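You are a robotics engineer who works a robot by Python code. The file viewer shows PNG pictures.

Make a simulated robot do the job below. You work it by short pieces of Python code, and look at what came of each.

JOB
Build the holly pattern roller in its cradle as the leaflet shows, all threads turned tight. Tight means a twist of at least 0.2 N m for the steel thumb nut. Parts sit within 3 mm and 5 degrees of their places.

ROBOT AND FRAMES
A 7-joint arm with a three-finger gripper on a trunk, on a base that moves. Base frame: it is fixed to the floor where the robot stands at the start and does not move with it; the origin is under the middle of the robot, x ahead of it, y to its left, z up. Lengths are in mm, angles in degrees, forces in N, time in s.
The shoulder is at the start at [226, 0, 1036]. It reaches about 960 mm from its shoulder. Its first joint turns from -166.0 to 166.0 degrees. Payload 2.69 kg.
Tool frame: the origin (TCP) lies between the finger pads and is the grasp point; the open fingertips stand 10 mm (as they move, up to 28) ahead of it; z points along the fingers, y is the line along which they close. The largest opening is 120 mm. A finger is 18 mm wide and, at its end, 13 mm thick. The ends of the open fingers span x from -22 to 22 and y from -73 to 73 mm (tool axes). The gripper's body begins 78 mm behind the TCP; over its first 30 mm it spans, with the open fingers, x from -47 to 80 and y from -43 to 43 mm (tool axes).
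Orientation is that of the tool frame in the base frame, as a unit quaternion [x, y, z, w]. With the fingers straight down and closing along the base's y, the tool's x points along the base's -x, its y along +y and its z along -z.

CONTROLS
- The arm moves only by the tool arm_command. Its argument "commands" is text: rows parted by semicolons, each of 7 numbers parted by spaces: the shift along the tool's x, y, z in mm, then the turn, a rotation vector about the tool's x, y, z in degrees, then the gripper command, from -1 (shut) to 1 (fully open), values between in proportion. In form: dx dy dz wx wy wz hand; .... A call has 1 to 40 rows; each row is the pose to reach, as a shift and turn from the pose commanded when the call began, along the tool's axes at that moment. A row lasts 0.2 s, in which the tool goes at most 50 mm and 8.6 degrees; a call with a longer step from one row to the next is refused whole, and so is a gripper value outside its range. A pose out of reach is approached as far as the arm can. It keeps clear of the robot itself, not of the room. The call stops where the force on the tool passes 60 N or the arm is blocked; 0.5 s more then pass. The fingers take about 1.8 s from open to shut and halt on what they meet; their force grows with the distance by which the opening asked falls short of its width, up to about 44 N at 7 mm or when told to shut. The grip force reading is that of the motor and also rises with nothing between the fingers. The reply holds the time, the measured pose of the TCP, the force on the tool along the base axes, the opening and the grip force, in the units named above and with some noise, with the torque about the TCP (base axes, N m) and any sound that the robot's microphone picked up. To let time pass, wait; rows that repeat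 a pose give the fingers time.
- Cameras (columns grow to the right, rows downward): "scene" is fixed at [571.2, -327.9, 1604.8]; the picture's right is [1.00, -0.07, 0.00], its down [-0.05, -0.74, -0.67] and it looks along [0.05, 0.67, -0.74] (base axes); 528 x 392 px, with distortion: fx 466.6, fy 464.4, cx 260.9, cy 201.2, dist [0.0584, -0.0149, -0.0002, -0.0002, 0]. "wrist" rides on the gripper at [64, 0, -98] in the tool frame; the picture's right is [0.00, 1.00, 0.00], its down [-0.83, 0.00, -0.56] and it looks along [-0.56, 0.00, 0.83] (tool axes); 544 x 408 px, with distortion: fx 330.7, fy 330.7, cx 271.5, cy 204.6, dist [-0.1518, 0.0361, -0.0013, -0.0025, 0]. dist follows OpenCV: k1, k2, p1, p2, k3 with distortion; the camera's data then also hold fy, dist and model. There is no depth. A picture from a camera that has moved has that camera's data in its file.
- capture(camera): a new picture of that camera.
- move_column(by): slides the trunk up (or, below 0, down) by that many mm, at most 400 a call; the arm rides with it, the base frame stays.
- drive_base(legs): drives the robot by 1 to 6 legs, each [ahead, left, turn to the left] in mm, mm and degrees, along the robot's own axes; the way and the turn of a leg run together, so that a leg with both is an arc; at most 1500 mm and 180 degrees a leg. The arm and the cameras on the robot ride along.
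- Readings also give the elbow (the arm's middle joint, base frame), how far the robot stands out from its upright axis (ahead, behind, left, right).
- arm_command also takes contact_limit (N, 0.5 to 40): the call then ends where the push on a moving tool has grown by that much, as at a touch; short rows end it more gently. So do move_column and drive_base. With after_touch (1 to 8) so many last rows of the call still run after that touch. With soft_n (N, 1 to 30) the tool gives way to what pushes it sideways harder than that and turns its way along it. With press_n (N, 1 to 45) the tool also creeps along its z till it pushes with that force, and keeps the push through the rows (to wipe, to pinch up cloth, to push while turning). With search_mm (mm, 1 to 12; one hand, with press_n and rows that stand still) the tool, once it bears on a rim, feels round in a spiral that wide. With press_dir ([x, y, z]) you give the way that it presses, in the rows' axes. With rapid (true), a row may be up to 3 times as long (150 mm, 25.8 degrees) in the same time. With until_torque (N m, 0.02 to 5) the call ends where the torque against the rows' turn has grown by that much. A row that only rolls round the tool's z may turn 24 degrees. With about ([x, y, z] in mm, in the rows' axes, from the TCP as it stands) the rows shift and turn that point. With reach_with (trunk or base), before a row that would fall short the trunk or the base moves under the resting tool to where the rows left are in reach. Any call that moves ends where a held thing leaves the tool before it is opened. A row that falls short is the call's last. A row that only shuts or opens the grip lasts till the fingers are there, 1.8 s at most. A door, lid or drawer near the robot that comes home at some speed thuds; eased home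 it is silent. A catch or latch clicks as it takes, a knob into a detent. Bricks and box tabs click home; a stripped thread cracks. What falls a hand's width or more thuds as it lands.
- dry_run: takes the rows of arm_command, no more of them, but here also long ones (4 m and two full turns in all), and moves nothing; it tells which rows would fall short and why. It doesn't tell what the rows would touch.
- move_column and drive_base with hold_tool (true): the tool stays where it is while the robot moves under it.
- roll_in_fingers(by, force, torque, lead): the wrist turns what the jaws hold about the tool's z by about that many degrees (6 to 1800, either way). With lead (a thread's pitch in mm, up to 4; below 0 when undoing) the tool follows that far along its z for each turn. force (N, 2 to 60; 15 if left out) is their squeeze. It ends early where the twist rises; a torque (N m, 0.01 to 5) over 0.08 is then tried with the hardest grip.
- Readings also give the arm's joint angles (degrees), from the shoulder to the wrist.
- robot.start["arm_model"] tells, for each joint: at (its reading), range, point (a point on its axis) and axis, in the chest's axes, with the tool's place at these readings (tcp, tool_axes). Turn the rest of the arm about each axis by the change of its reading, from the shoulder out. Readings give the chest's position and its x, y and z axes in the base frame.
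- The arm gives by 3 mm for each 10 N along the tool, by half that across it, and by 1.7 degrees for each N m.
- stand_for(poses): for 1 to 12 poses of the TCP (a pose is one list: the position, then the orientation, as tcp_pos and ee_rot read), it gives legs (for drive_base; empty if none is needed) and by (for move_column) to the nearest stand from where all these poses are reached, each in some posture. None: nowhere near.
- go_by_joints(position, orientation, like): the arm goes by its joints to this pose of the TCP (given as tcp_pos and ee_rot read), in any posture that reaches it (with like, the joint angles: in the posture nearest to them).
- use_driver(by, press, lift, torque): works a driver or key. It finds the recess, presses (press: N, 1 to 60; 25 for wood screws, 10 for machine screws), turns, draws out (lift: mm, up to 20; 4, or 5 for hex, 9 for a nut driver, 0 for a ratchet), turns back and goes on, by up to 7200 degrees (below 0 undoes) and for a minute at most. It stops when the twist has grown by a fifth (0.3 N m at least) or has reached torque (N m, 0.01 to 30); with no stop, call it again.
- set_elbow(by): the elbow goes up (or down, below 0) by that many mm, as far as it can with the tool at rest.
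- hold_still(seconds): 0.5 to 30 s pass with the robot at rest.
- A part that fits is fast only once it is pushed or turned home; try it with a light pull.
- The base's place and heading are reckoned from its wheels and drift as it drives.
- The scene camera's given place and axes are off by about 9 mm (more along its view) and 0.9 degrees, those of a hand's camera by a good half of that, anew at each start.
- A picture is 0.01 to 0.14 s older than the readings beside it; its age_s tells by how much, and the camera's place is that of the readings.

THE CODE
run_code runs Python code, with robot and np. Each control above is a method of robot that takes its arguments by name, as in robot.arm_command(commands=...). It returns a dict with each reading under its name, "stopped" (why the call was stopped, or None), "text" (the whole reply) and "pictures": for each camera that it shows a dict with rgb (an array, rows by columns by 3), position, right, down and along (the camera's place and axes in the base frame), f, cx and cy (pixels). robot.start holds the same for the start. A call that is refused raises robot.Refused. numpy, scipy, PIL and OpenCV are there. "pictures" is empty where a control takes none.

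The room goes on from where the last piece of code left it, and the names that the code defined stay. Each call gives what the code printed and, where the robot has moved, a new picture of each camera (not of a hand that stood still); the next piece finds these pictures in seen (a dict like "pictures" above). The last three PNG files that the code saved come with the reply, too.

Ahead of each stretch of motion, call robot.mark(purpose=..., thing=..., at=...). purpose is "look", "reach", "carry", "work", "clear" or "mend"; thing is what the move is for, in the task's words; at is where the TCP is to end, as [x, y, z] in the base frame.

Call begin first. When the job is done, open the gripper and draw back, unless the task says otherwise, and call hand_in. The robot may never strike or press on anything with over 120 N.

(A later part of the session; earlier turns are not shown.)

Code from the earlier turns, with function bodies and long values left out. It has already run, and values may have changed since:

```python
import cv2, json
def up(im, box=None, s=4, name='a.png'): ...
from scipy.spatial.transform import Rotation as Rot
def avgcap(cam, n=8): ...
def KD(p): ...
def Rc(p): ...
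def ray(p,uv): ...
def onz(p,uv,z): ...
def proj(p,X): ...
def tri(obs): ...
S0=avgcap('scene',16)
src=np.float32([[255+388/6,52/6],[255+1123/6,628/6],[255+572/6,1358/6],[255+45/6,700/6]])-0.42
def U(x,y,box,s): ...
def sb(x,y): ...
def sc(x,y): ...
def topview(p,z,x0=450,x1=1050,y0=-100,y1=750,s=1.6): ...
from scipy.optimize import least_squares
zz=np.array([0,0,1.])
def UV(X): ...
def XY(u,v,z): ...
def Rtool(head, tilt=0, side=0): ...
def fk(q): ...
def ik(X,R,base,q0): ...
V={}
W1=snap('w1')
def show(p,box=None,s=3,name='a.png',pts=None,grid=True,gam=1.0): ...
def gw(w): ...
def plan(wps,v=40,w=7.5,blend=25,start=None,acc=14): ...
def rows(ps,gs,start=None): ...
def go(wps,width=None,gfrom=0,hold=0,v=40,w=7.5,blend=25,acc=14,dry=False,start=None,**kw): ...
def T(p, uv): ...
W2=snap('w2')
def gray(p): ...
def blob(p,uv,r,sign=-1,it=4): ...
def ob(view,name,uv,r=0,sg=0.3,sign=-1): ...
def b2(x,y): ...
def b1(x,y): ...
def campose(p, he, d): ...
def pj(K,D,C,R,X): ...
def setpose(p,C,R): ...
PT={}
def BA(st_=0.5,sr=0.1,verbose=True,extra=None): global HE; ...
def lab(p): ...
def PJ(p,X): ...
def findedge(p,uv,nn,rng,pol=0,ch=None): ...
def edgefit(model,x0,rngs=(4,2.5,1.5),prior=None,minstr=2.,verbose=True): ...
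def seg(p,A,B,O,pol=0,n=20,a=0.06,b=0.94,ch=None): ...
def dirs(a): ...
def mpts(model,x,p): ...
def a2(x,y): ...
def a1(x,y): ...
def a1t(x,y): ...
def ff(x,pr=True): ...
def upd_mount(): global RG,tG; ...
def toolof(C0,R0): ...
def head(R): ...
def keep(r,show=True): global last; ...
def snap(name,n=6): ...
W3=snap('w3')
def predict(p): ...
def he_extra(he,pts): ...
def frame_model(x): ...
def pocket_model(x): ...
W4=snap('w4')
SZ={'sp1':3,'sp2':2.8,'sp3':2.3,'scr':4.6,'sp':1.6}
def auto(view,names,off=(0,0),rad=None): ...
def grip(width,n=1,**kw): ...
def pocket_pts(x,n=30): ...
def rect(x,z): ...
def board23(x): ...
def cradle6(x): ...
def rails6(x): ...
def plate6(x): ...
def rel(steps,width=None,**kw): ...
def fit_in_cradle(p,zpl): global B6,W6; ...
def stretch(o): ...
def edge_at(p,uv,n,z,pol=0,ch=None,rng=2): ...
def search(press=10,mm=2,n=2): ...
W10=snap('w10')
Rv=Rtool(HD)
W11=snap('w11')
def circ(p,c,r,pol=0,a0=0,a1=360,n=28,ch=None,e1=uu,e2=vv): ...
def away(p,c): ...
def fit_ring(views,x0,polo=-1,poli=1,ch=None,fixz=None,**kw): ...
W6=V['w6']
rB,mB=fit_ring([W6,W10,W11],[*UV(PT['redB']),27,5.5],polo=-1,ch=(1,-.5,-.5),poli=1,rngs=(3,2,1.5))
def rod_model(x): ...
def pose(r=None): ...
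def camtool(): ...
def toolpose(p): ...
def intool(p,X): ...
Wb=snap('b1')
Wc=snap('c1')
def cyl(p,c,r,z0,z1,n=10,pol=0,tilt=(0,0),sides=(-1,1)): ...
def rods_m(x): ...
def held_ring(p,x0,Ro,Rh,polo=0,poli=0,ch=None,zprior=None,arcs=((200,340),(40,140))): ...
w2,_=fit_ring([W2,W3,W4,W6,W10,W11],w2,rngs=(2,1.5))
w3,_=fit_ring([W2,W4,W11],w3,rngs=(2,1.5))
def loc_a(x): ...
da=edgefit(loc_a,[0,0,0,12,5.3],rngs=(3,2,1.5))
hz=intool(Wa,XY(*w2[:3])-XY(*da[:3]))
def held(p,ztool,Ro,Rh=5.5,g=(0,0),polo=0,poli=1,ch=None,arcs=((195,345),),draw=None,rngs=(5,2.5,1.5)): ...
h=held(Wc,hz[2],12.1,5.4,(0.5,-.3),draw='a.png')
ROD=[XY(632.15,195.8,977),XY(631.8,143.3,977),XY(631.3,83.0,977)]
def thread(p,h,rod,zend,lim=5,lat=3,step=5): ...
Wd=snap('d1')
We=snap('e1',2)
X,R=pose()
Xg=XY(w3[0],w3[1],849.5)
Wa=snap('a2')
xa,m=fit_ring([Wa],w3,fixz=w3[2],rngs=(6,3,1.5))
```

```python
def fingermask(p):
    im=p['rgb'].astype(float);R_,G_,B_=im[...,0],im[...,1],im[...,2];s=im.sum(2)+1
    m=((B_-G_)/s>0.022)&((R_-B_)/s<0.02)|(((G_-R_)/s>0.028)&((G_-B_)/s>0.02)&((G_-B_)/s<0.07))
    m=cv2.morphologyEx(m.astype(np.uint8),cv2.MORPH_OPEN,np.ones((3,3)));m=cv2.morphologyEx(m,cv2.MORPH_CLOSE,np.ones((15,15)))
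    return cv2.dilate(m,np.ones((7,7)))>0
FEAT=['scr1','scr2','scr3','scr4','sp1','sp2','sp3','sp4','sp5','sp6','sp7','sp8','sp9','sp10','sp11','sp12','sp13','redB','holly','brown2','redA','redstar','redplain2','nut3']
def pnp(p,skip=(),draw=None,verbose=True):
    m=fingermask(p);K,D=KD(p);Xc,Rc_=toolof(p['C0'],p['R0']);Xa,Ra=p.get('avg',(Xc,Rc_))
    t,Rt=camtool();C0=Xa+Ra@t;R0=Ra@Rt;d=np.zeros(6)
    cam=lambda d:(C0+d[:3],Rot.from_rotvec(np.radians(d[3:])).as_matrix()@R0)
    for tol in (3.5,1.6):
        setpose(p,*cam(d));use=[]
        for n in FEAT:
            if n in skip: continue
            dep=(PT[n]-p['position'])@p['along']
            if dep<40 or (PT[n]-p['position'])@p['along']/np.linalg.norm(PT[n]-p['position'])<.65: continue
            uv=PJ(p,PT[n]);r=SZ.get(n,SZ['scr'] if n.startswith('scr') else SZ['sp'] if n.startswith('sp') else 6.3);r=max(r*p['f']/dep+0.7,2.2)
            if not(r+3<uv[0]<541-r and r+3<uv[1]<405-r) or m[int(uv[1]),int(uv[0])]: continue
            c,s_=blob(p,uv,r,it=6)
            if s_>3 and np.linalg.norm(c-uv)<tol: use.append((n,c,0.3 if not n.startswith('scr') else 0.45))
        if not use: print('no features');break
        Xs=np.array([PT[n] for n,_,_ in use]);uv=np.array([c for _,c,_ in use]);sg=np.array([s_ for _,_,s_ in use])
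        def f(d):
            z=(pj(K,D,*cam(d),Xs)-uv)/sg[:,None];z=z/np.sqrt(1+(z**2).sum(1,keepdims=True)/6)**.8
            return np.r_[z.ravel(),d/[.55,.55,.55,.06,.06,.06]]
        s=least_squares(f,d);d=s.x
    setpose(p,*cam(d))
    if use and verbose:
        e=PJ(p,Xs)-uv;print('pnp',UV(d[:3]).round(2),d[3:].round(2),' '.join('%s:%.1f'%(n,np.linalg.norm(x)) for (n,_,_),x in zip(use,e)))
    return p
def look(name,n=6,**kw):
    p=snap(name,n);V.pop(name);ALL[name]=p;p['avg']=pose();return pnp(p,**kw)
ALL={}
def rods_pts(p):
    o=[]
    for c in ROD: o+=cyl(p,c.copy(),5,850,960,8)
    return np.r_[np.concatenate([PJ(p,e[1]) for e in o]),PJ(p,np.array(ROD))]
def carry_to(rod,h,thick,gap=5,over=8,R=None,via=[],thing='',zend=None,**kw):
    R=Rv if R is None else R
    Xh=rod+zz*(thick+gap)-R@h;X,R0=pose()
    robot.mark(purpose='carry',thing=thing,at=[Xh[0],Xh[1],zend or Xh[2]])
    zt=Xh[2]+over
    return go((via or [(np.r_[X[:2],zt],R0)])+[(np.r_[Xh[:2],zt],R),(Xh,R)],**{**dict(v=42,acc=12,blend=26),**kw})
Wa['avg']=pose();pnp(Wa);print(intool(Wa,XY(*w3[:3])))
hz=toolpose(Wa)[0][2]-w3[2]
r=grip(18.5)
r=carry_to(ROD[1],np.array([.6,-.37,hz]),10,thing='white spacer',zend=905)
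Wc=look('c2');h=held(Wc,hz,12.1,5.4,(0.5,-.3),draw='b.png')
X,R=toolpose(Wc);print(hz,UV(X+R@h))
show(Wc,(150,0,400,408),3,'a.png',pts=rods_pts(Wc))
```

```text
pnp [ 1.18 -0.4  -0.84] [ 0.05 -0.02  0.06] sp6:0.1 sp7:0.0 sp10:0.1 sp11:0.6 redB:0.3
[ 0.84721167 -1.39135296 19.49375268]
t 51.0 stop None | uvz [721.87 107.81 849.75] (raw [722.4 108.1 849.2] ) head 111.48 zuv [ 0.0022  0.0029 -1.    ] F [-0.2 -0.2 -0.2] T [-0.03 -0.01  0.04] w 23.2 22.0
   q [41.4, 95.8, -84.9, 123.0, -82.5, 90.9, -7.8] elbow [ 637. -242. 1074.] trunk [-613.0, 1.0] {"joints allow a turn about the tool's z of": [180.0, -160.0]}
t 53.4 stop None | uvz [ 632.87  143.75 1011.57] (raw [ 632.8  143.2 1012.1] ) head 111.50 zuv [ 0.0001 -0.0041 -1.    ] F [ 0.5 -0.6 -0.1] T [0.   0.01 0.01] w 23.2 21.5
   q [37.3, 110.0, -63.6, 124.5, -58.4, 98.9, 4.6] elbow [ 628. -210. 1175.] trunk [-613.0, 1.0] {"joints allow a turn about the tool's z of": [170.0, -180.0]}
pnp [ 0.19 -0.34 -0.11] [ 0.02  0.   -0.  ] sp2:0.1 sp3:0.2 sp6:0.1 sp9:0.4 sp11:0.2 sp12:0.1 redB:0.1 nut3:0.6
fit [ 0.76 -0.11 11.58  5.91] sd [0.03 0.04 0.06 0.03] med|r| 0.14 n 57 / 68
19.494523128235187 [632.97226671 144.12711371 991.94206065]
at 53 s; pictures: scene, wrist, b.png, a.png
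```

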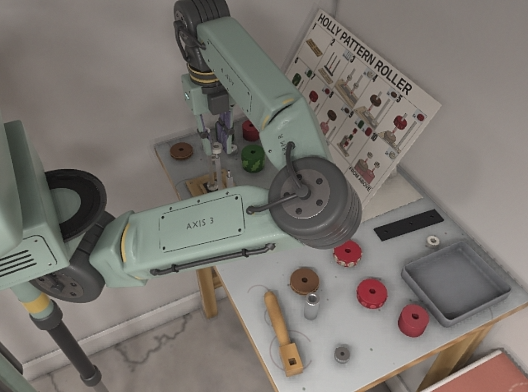

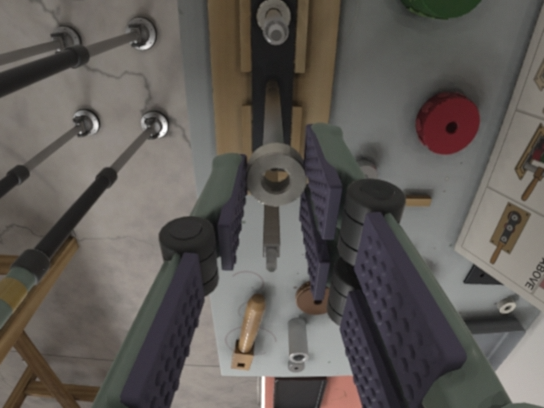

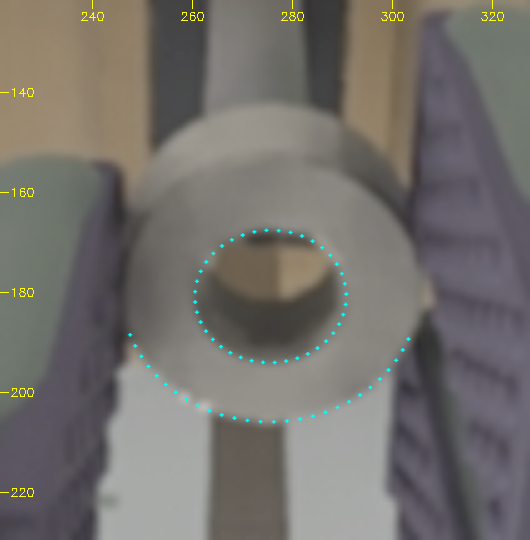

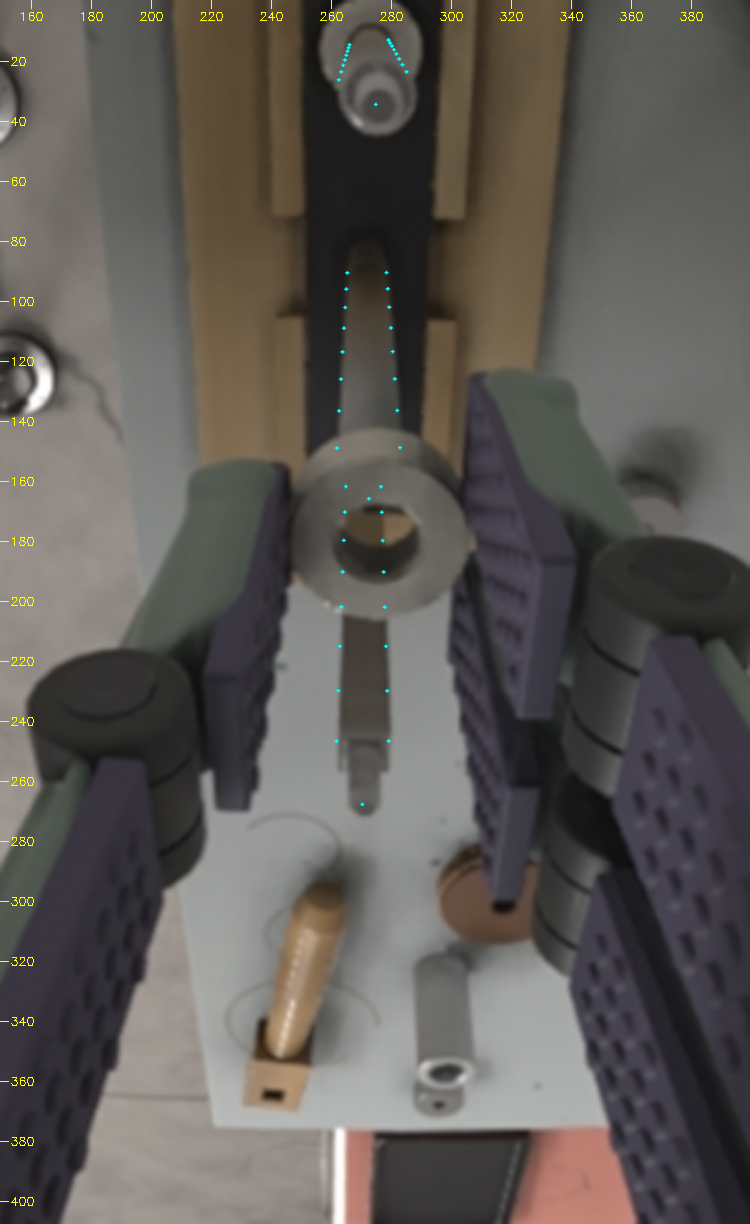

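```python
r=thread(Wc,h+[.42,0,0],XY(632.1,143.3,977),905)
Wd=snap('d2',2);V.pop('d2')
bq,m=fit_ring([W1,W3,W4],[*UV(PT['brown2']),26.5,5.4],polo=-1,ch=(1,0,-1),poli=1,rngs=(3,2,1.5))
show(W4,(80,160,190,270),8,'a.png',pts=mpts(m,bq,W4))
```

```text
corr [-0.88 -1.25] dz -106.4
t 58.5 stop None | uvz [631.61 142.86 904.39] (raw [631.5 143.2 904. ] ) head 111.55 zuv [-0.0008 -0.004  -1.    ] F [-0.1  0.2 -0.6] T [ 0.02 -0.02  0.01] w 23.2 21.7
   q [37.6, 103.8, -77.1, 132.9, -71.2, 90.0, 7.2] elbow [ 642. -219. 1130.] trunk [-613.0, 1.0] {"joints allow a turn about the tool's z of": [170.0, -180.0]}
fit [ 691.47 -115.93  832.68   27.3     5.44] sd [0.06 0.08 0.26 0.09 0.05] med|r| 0.26 n 168 / 168
at 59 s; pictures: scene, wrist, a.png
```

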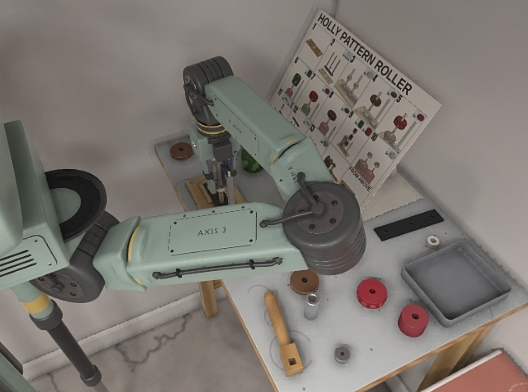

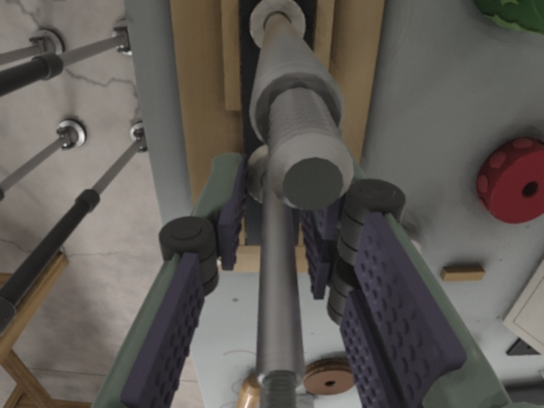

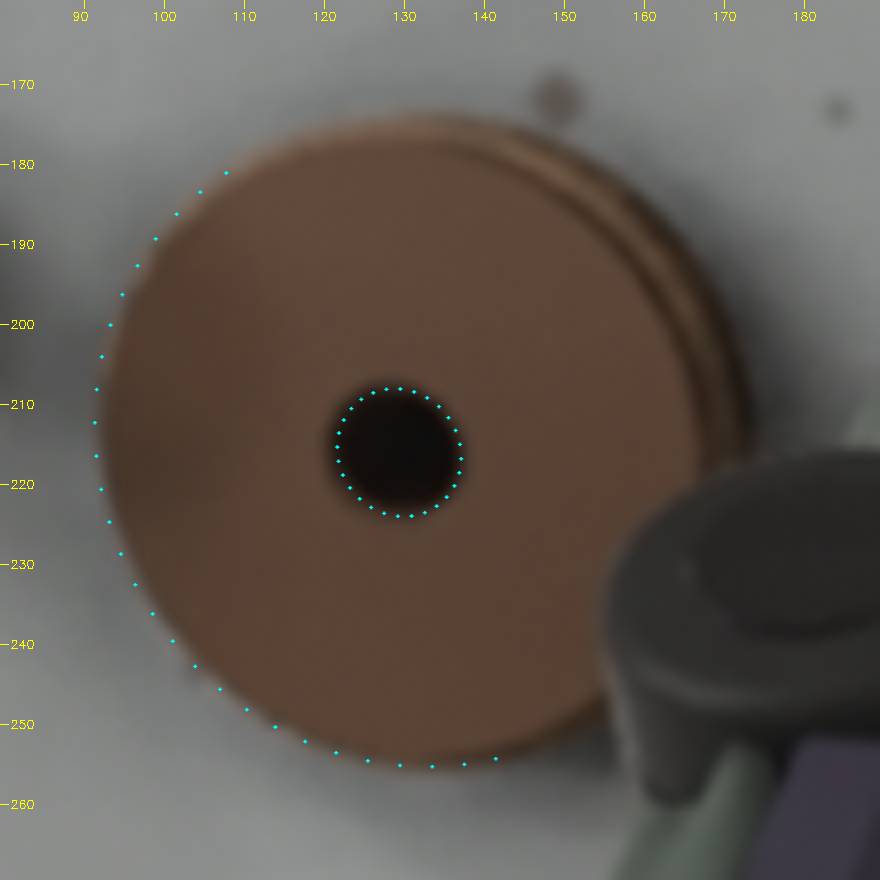

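```python
def release_and_reach(thing_off,thing,Xg,wopen,wgrasp,R=None,ztop=1024,via=[],widen_row=3,**kw):
    R=Rv if R is None else R
    X,R0=pose()
    robot.mark(purpose='clear',thing=thing_off,at=[X[0],X[1],ztop])
    r=grip(wopen)
    p=snap('tmp',2);V.pop('tmp');show(p,(130,0,420,320),3,'b.png')
    X,R0=pose()
    robot.mark(purpose='reach',thing=thing,at=Xg.tolist())
    return go([(np.r_[X[:2],max(ztop,X[2]+5)],R0)]+(via or [(np.r_[Xg[:2],960],R)])+[(Xg,R)],width=wgrasp,gfrom=widen_row,**{**dict(v=44,acc=12,blend=34),**kw})
Xg=XY(691.3,-115.6,849.3)
X,R=pose();go([(np.r_[X[:2],1024],Rv),(XY(660,20,1024),Rv),(np.r_[Xg[:2],960],Rv),(Xg,Rv)],dry=True)
r=release_and_reach('white spacer','brown disc',Xg,33,68,via=[(XY(675,20,1024),Rv),(np.r_[Xg[:2],940],Rv)])
Wa=look('a3',skip=['brown2']);xa,m=fit_ring([Wa],[*bq[:3],26.3,5.4],fixz=bq[2],ch=(1,0,-1),rngs=(6,3,1.5))
print('in tool',intool(Wa,XY(*xa[:3])).round(2))
show(Wa,None,2,'a.png',pts=mpts(m,xa,Wa))
```

```text
15 every row is in reach
t 59.1 stop None | uvz [631.51 142.93 904.72] (raw [631.5 143.3 904.4] ) head 111.56 zuv [-0.0008 -0.0038 -1.    ] F [ 0.4  0.3 -0.3] T [ 0.03 -0.01  0.  ] w 33.5 0.1
   q [37.6, 103.8, -77.1, 132.9, -71.2, 90.0, 7.2] elbow [ 642. -219. 1130.] trunk [-613.0, 1.0] {"joints allow a turn about the tool's z of": [170.0, -180.0]}
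t 62.6 stop None | uvz [ 690.2  -116.17  849.36] (raw [ 690.9 -115.8  849.3] ) head 111.02 zuv [-0.     0.003 -1.   ] F [ 0.7 -0.2 -0.8] T [-0.01  0.01  0.03] w 68.5 0.0
   q [79.9, 95.8, -84.1, 131.6, -81.6, 90.3, -37.2] elbow [ 439. -381. 1076.] trunk [-613.0, 1.0] {"joints allow a turn about the tool's z of": [210.0, -130.0]}
pnp [ 0.4  -0.46  0.27] [-0.   -0.01  0.01] sp2:0.1 sp4:1.4
fit [ 691.21 -115.62  832.68   26.08    6.16] sd [0.06 0.05 0.02 0.07 0.04] med|r| 0.23 n 48 / 56
in tool [ 0.98  0.57 16.95]
at 63 s; pictures: scene, wrist, b.png, a.png
```

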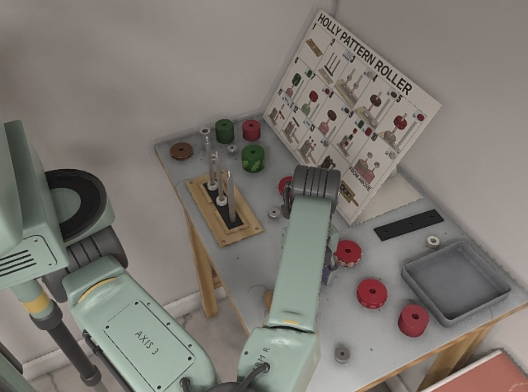

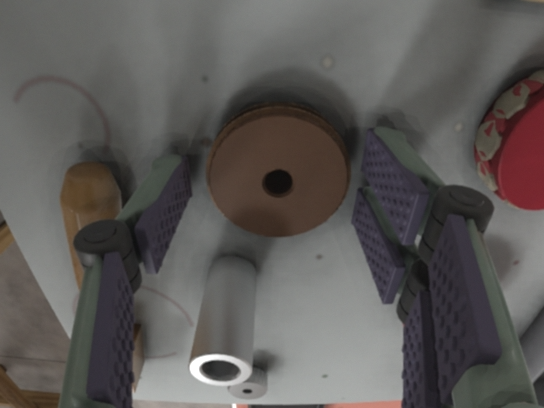

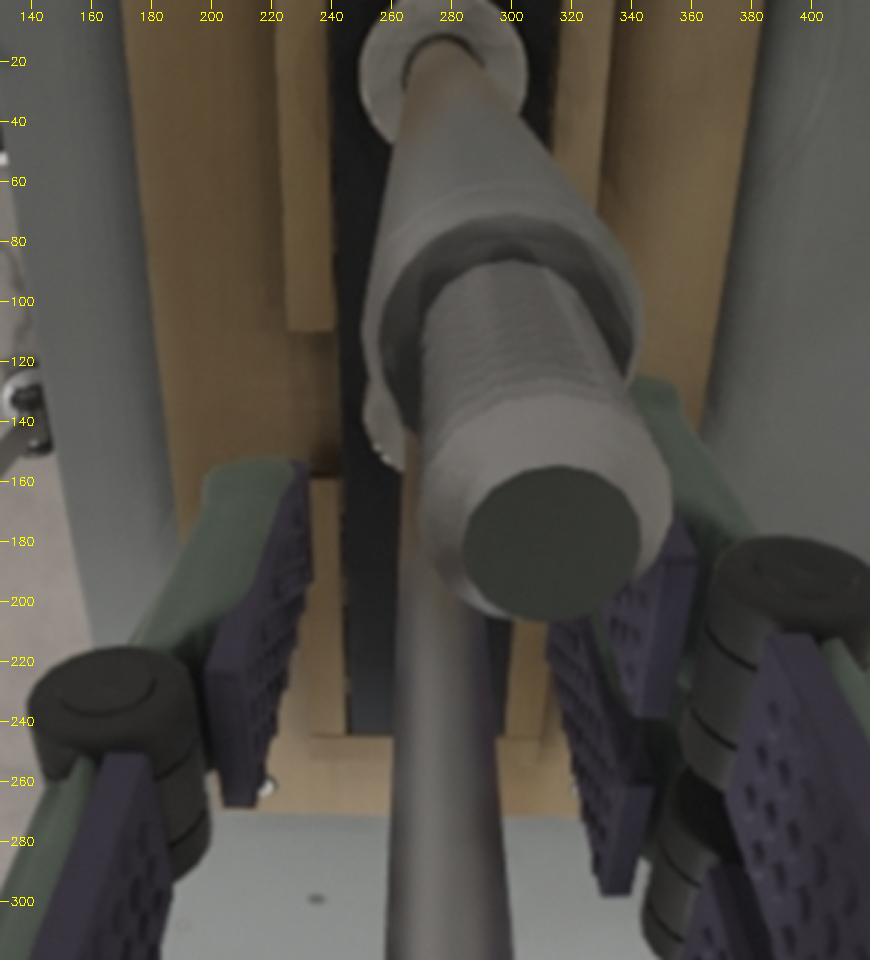

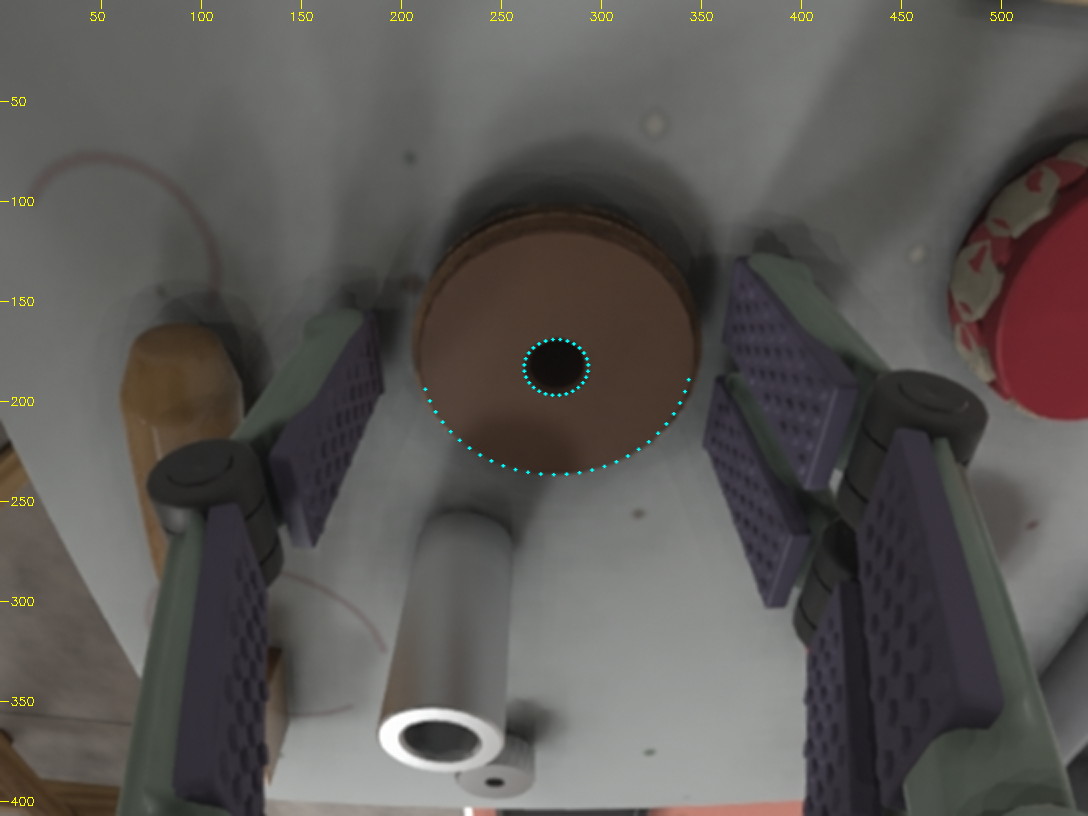

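```python
FEAT.remove('brown2')
hz=toolpose(Wa)[0][2]-bq[2]
r=grip(49)
Wb=look('b3');h=held(Wb,hz,26,5.6,(1,0),arcs=((200,340),(50,130)))
X,R=pose()
r=carry_to(ROD[0],h,13,thing='brown disc',zend=905,over=10,via=[(np.r_[X[:2],930],Rv),(XY(678,0,1022),Rv)])
Wc=look('c3');h=held(Wc,hz,26,5.6,h[:2],draw='b.png',arcs=((200,340),(50,130)))
X,R=toolpose(Wc);print(hz,UV(X+R@h))
show(Wc,(150,0,400,408),3,'a.png',pts=rods_pts(Wc))
```

```text
t 63.7 stop None | uvz [ 690.32 -116.28  849.41] (raw [ 691.  -115.9  849.4] ) head 111.01 zuv [ 0.0005  0.003  -1.    ] F [ 0.1 -0.1  0.3] T [-0.01 -0.01 -0.01] w 55.7 33.7
   q [79.9, 95.8, -84.1, 131.6, -81.7, 90.3, -37.2] elbow [ 439. -381. 1076.] trunk [-613.0, 1.0] {"joints allow a turn about the tool's z of": [210.0, -130.0]}
pnp [ 0.62 -1.61 -0.06] [0.   0.   0.02] sp2:0.4 sp3:0.5 sp4:0.3 sp8:0.1
fit [ 1.15 -0.36 26.46  6.34] sd [0.03 0.03 0.03 0.03] med|r| 0.18 n 91 / 96
t 67.0 stop None | uvz [ 631.9   195.67 1011.02] (raw [ 632.5  195.9 1010.9] ) head 111.56 zuv [ 0.0011 -0.0039 -1.    ] F [0.1 0.4 0.3] T [ 0.   -0.04 -0.02] w 55.7 33.0
   q [28.3, 112.4, -67.5, 119.6, -59.3, 97.2, 7.9] elbow [ 648. -163. 1183.] trunk [-613.0, 1.0] {"joints allow a turn about the tool's z of": [170.0, -190.0]}
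pnp [ 0.73 -0.35 -0.11] [ 0.04 -0.03 -0.02] scr2:1.2 scr3:0.4 scr4:0.4 sp2:0.2 sp3:0.2 sp4:0.2 sp5:0.2 sp6:0.1 sp7:0.2 sp10:0.1 redB:1.5 redA:0.2 nut3:0.3
fit [ 1.18 -0.41 26.37  6.41] sd [0.03 0.04 0.03 0.03] med|r| 0.16 n 78 / 96
16.949360433527545 [632.3000694  196.48073183 993.9266745 ]
at 67 s; pictures: scene, wrist, b.png, a.png
```

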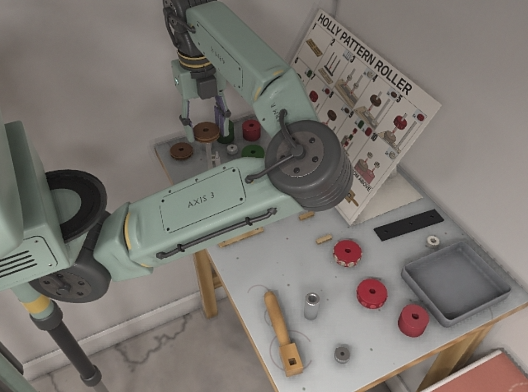

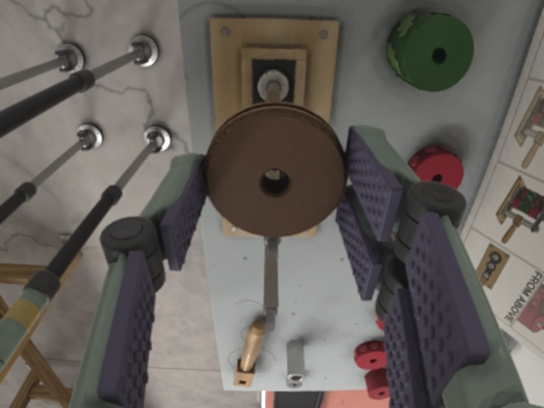

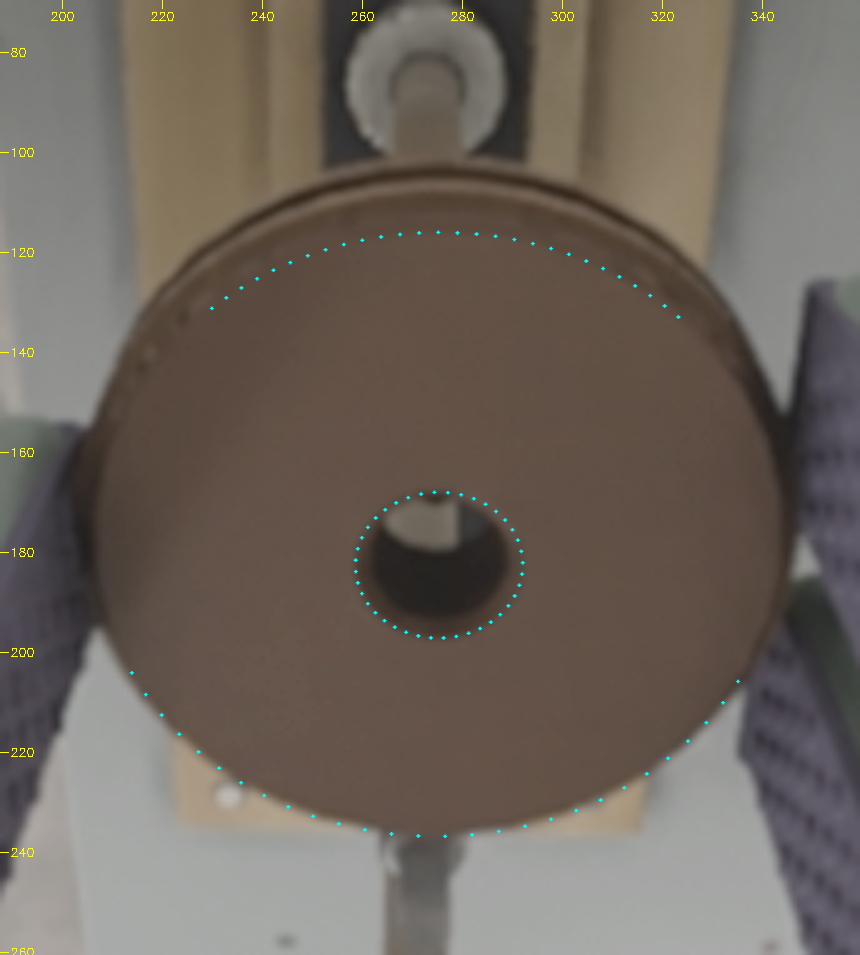

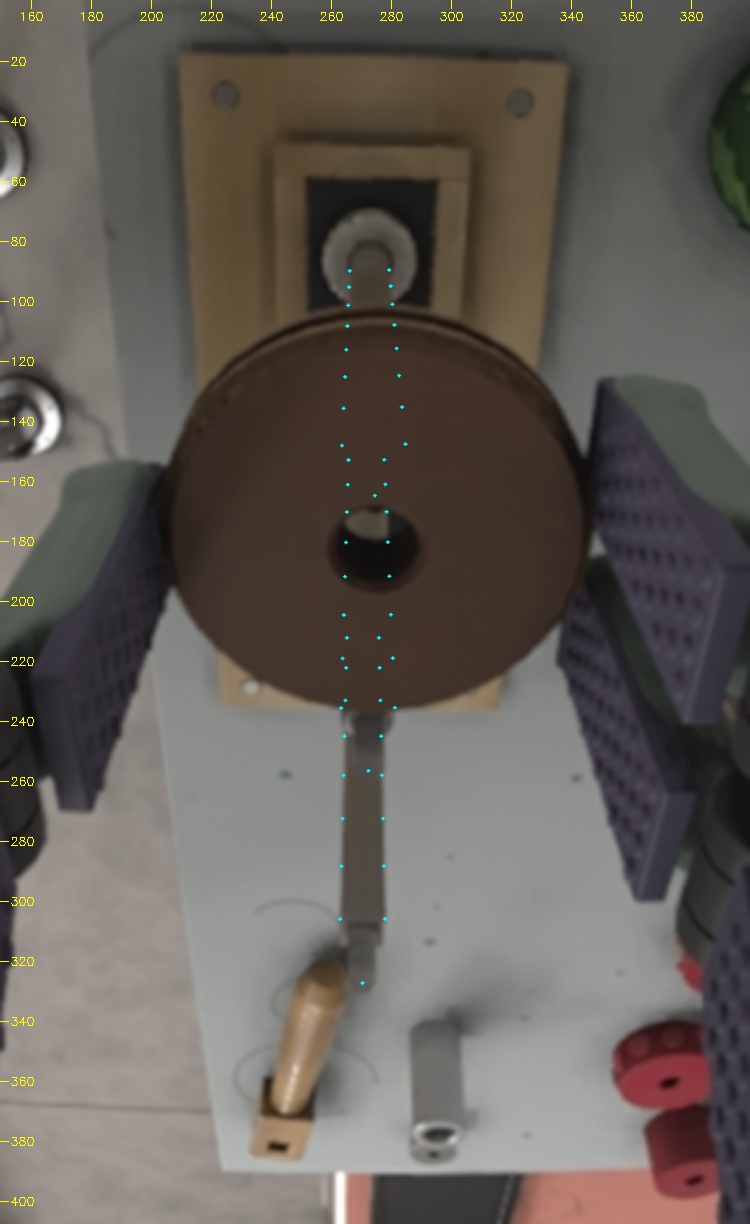

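```python
r=thread(Wc,h,ROD[0],905)
Wd=snap('d3',2);V.pop('d3')
# leaflet plane
LC=[]
for a,b in [((356.5,245.7),U(572,1358,(255,0),6)),((371,321.5),U(697,1150,(255,0),6)),((433.5,319.3),U(575,985,(255,0),6)),((376.5,398),U(872,905,(255,0),6)),((443,396),U(718,778,(255,0),6))]:
    X,e=tri([(W1,np.array(a)),(S0,b)]);LC.append(UV(X));print(UV(X).round(0),e)
LC=np.array(LC);k=np.polyfit(LC[:,2],LC[:,0],1);print(k,np.degrees(np.arctan(k[0])))
for uv in src:
    d=UV(ray(S0,uv));o=UV(S0['position']);t=(k[0]*o[2]+k[1]-o[0])/(d[0]-k[0]*d[2]);print((o+t*d).round(0))
rB,mB=fit_ring([W6,W10,W11,ALL['c2']],rB,polo=-1,ch=(1,-.5,-.5),poli=1,rngs=(3,2,1.5))
```

```text
corr [-0.15 -0.68] dz -105.9
t 72.0 stop None | uvz [632.57 195.   904.02] (raw [632.8 195.5 904.3] ) head 111.55 zuv [ 0.0006 -0.0046 -1.    ] F [-0.  -0.3 -0.8] T [ 0.   -0.02  0.  ] w 55.7 34.0
   q [28.1, 106.3, -80.0, 127.6, -71.0, 88.1, 10.8] elbow [ 664. -167. 1140.] trunk [-613.0, 1.0] {"joints allow a turn about the tool's z of": [160.0, -180.0]}
[850. -38. 822.] [array([-0.2, -0.3]), array([ 0.1, -0.2])]
[886. -36. 914.] [array([-2.1, -1.7]), array([-0.2, -1.5])]
[897.  50. 909.] [array([0.2, 0.1]), array([0. , 0.1])]
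[951. -24. 979.] [array([2.5, 1.8]), array([0.5, 1.6])]
[943.  50. 984.] [array([0.8, 0.3]), array([0.2, 0.4])]
[  0.61892809 334.93987973] 31.754528853968228
[1005.  384. 1083.]
[1005.  -37. 1082.]
[847. -42. 827.]
[850. 374. 832.]
fit [789.28 115.03 839.58  26.38   5.3 ] sd [0.21 0.09 0.31 0.06 0.04] med|r| 0.13 n 224 / 224
at 72 s; pictures: scene, wrist
```

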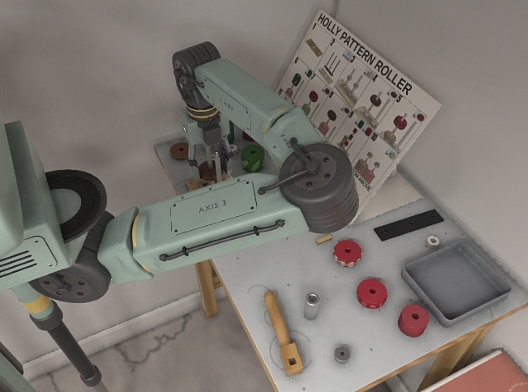

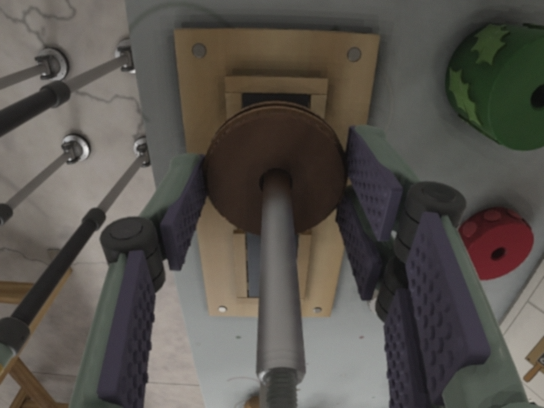

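```python
Xg=XY(rB[0],rB[1],850.5)
r=release_and_reach('brown disc','red berry disc',Xg,67,67,via=[(np.r_[Xg[:2],1015],Rv)],blend=40)
FEAT.remove('redB')
Wa=look('a4');xa,m=fit_ring([Wa],rB,fixz=rB[2],ch=(1,-.5,-.5),rngs=(6,3,1.5))
print('in tool',intool(Wa,XY(*xa[:3])).round(2))
show(Wa,None,2,'a.png',pts=mpts(m,xa,Wa))
```

```text
t 72.8 stop None | uvz [632.46 195.08 904.43] (raw [632.6 195.6 904.7] ) head 111.56 zuv [ 0.0008 -0.0046 -1.    ] F [ 0.1 -0.  -0.1] T [ 0.   -0.02  0.02] w 66.3 0.1
   q [28.1, 106.3, -79.9, 127.6, -71.0, 88.1, 10.8] elbow [ 664. -167. 1140.] trunk [-613.0, 1.0] {"joints allow a turn about the tool's z of": [160.0, -180.0]}
t 76.0 stop None | uvz [789.4  115.38 849.82] (raw [789.8 114.5 849.5] ) head 111.05 zuv [-0.0005  0.0036 -1.    ] F [0.8 0.1 0.1] T [ 0.01 -0.01  0.  ] w 66.3 0.0
   q [36.9, 95.1, -86.3, 110.0, -83.9, 91.5, -15.8] elbow [ 651. -217. 1074.] trunk [-613.0, 1.0] {"joints allow a turn about the tool's z of": [190.0, -150.0]}
pnp [ 1.08 -0.26  0.24] [-0.01 -0.01  0.07] scr2:0.5 sp9:0.5 sp11:0.0 sp12:0.1
fit [789.9  114.79 839.58  25.88   6.08] sd [0.05 0.05 0.02 0.06 0.04] med|r| 0.21 n 54 / 56
in tool [-0.36 -0.68 10.5 ]
at 76 s; pictures: scene, wrist, b.png, a.png
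```

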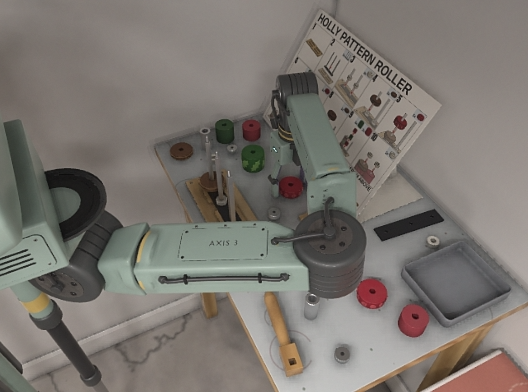

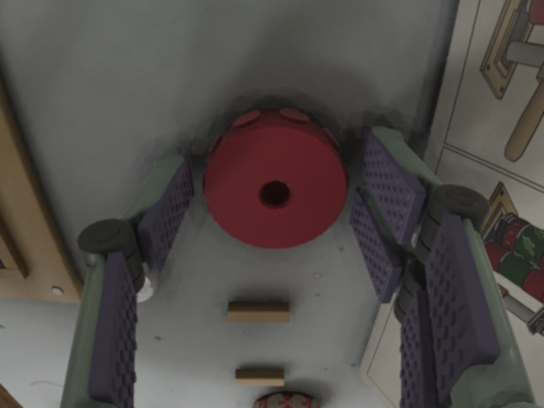

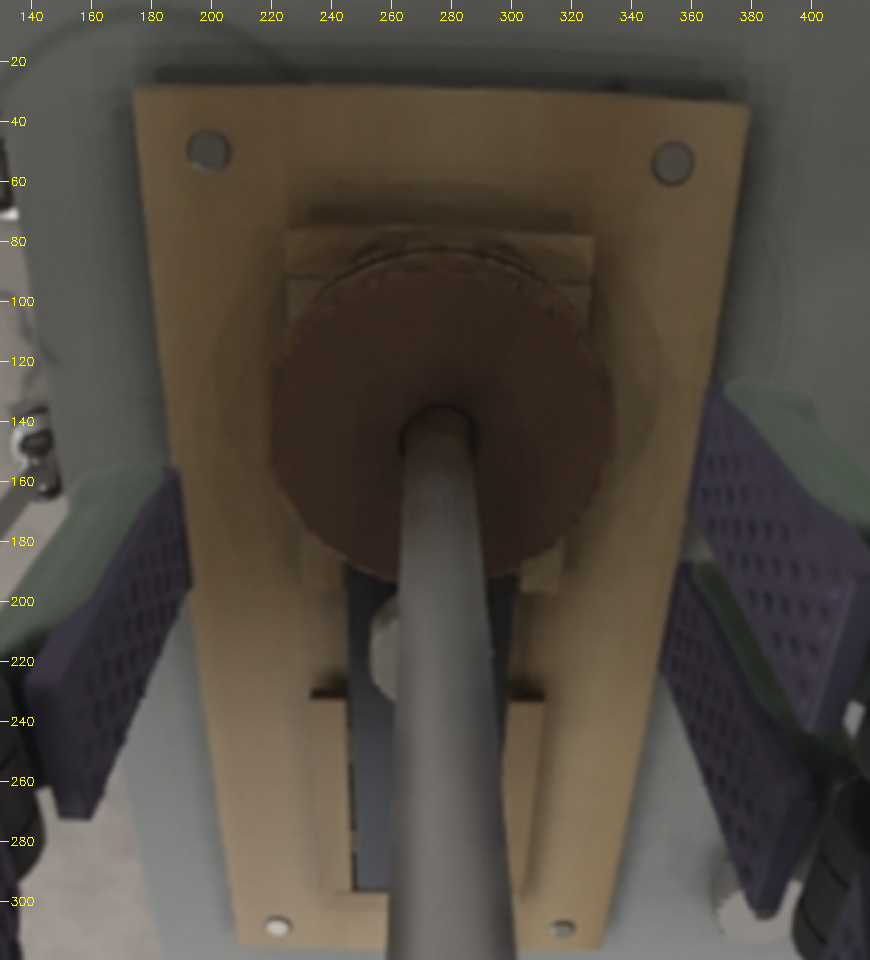

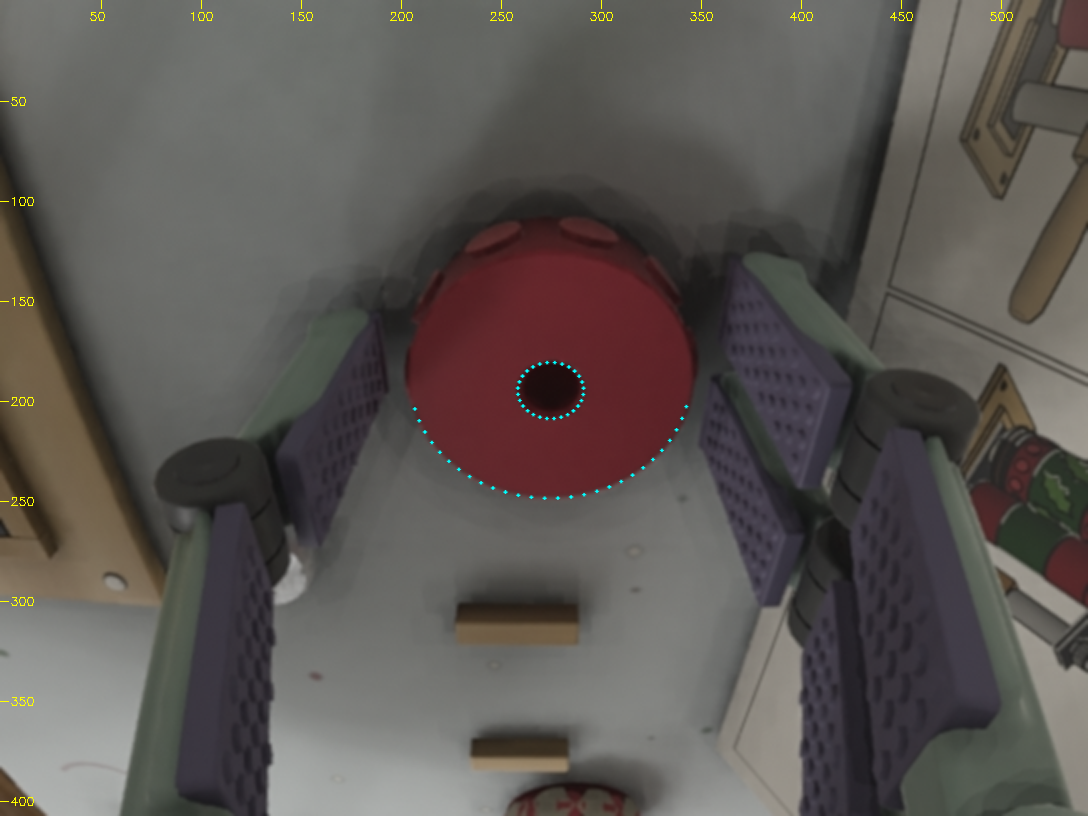

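```python
hz=toolpose(Wa)[0][2]-rB[2]
r=grip(48)
Wb=look('b4');h=held(Wb,hz,26,6.2,(0,0),arcs=((200,340),))
r=carry_to(ROD[0],h,20,thing='red berry disc',zend=905,blend=34,over=10)
Wc=look('c4');h=held(Wc,hz,26,6.2,h[:2],draw='b.png',arcs=((200,340),))
X,R=toolpose(Wc);print(hz,UV(X+R@h))
show(Wc,(150,0,400,408),3,'a.png',pts=rods_pts(Wc))
```

```text
t 77.2 stop None | uvz [788.89 115.7  851.1 ] (raw [788.9 115.5 850.9] ) head 111.06 zuv [-0.0003  0.003  -1.    ] F [ 0.1 -0.2  0.7] T [-0.01 -0.02  0.02] w 55.3 42.2
   q [36.9, 95.1, -86.2, 110.0, -83.8, 91.6, -15.8] elbow [ 649. -218. 1073.] trunk [-613.0, 1.0] {"joints allow a turn about the tool's z of": [190.0, -150.0]}
pnp [-0.38 -0.23  0.21] [-0.02  0.   -0.02] sp9:0.1
fit [ 0.44 -0.52 25.55  6.03] sd [0.04 0.04 0.05 0.03] med|r| 0.16 n 64 / 68
t 80.1 stop None | uvz [ 632.52  194.32 1012.6 ] (raw [ 631.4  193.7 1012.4] ) head 111.44 zuv [ 0.0041  0.0017 -1.    ] F [-0.2 -0.   0.1] T [ 0.02 -0.04  0.01] w 55.3 42.9
   q [28.8, 112.4, -67.1, 119.7, -59.3, 97.0, 7.8] elbow [ 645. -165. 1185.] trunk [-613.0, 1.0] {"joints allow a turn about the tool's z of": [170.0, -190.0]}
pnp [ 0.31 -0.24 -0.18] [ 0.02 -0.01  0.03] scr3:0.4 scr4:0.2 sp2:0.0 sp3:0.2 sp4:0.3 sp5:0.1 sp6:0.1 sp7:0.1 sp10:0.2 redA:0.2 nut3:0.3
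fit [ 0.45 -0.48 25.53  6.  ] sd [0.04 0.05 0.06 0.04] med|r| 0.19 n 64 / 68
10.49805797000306 [ 632.45631424  194.59158868 1001.90221309]
at 80 s; pictures: scene, wrist, b.png, a.png
```

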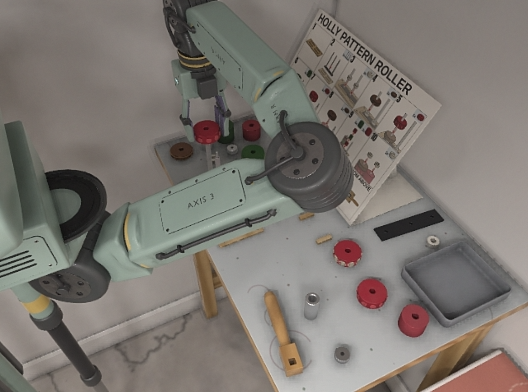

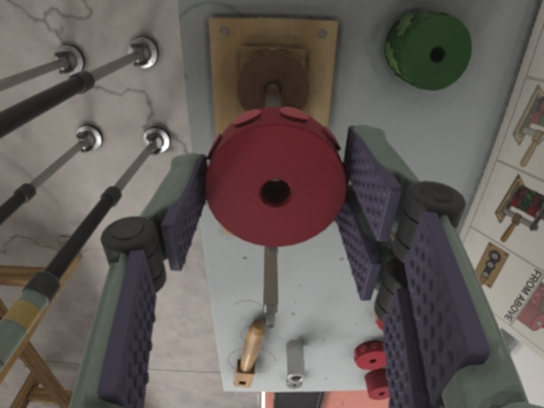

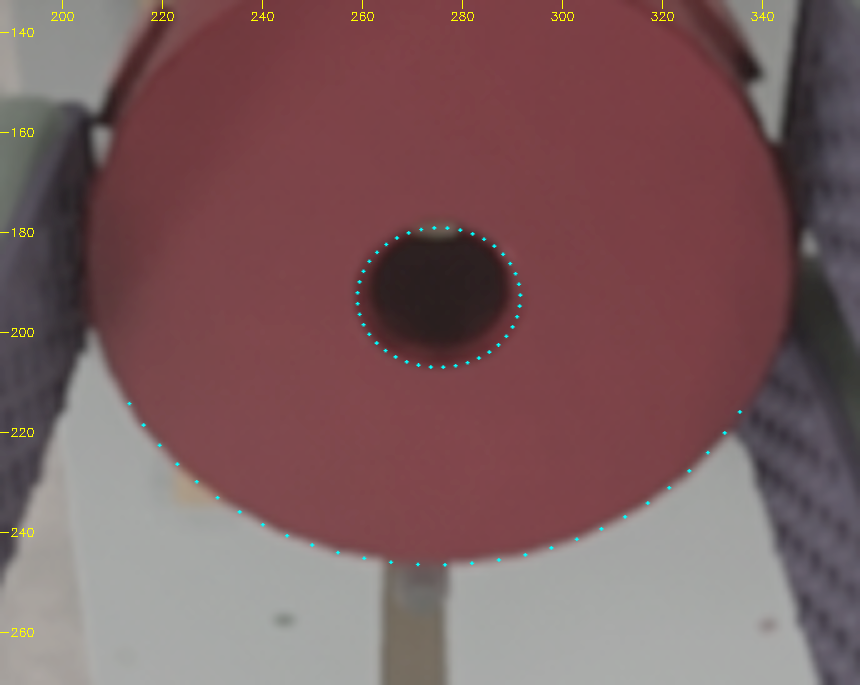

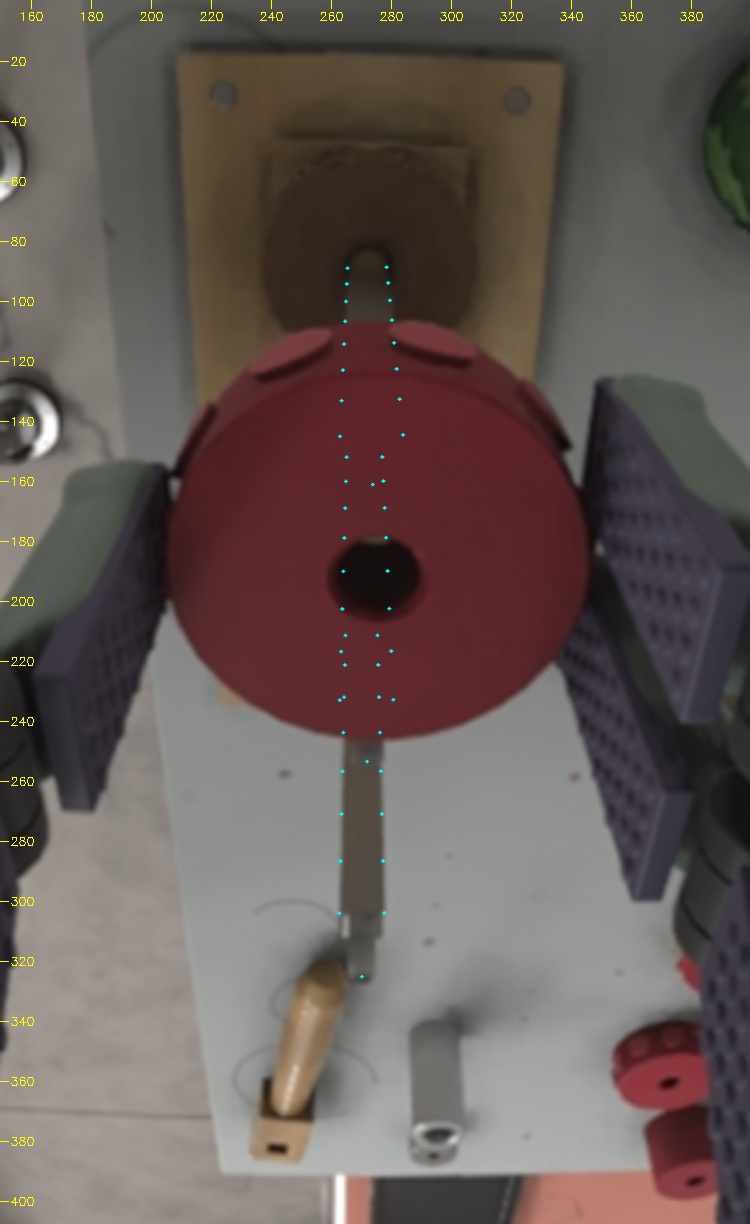

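```python
r=thread(Wc,np.array([-.2,-.5,11.7]),ROD[0],905)
ho,m=fit_ring([W6,W10,V['c1'],ALL['c3'],ALL['c4']],[*UV(PT['holly']),26,5.6],polo=-1,ch=(-.5,1,-.5),poli=1,rngs=(3,2,1.5))
print(UV(PT['holly']))
show(W6,(380,0,520,130),7,'a.png',pts=mpts(m,ho,W6),gam=.7)
```

```text
corr [-0.28  1.86] dz -107.4
t 85.1 stop None | uvz [631.82 195.95 904.16] (raw [631.5 195.8 904.3] ) head 111.42 zuv [ 0.0036  0.001  -1.    ] F [-0.9 -1.1 -1.2] T [ 0.    0.03 -0.02] w 55.3 41.9
   q [28.2, 106.3, -80.0, 127.7, -71.2, 87.7, 11.0] elbow [ 664. -165. 1143.] trunk [-613.0, 1.0] {"joints allow a turn about the tool's z of": [160.0, -180.0]}
fit [750.71 228.65 862.53  26.43   5.42] sd [0.06 0.03 0.11 0.04 0.02] med|r| 0.17 n 280 / 280
[750.64050539 228.38808351 862.69203785]
at 85 s; pictures: scene, wrist, a.png
```

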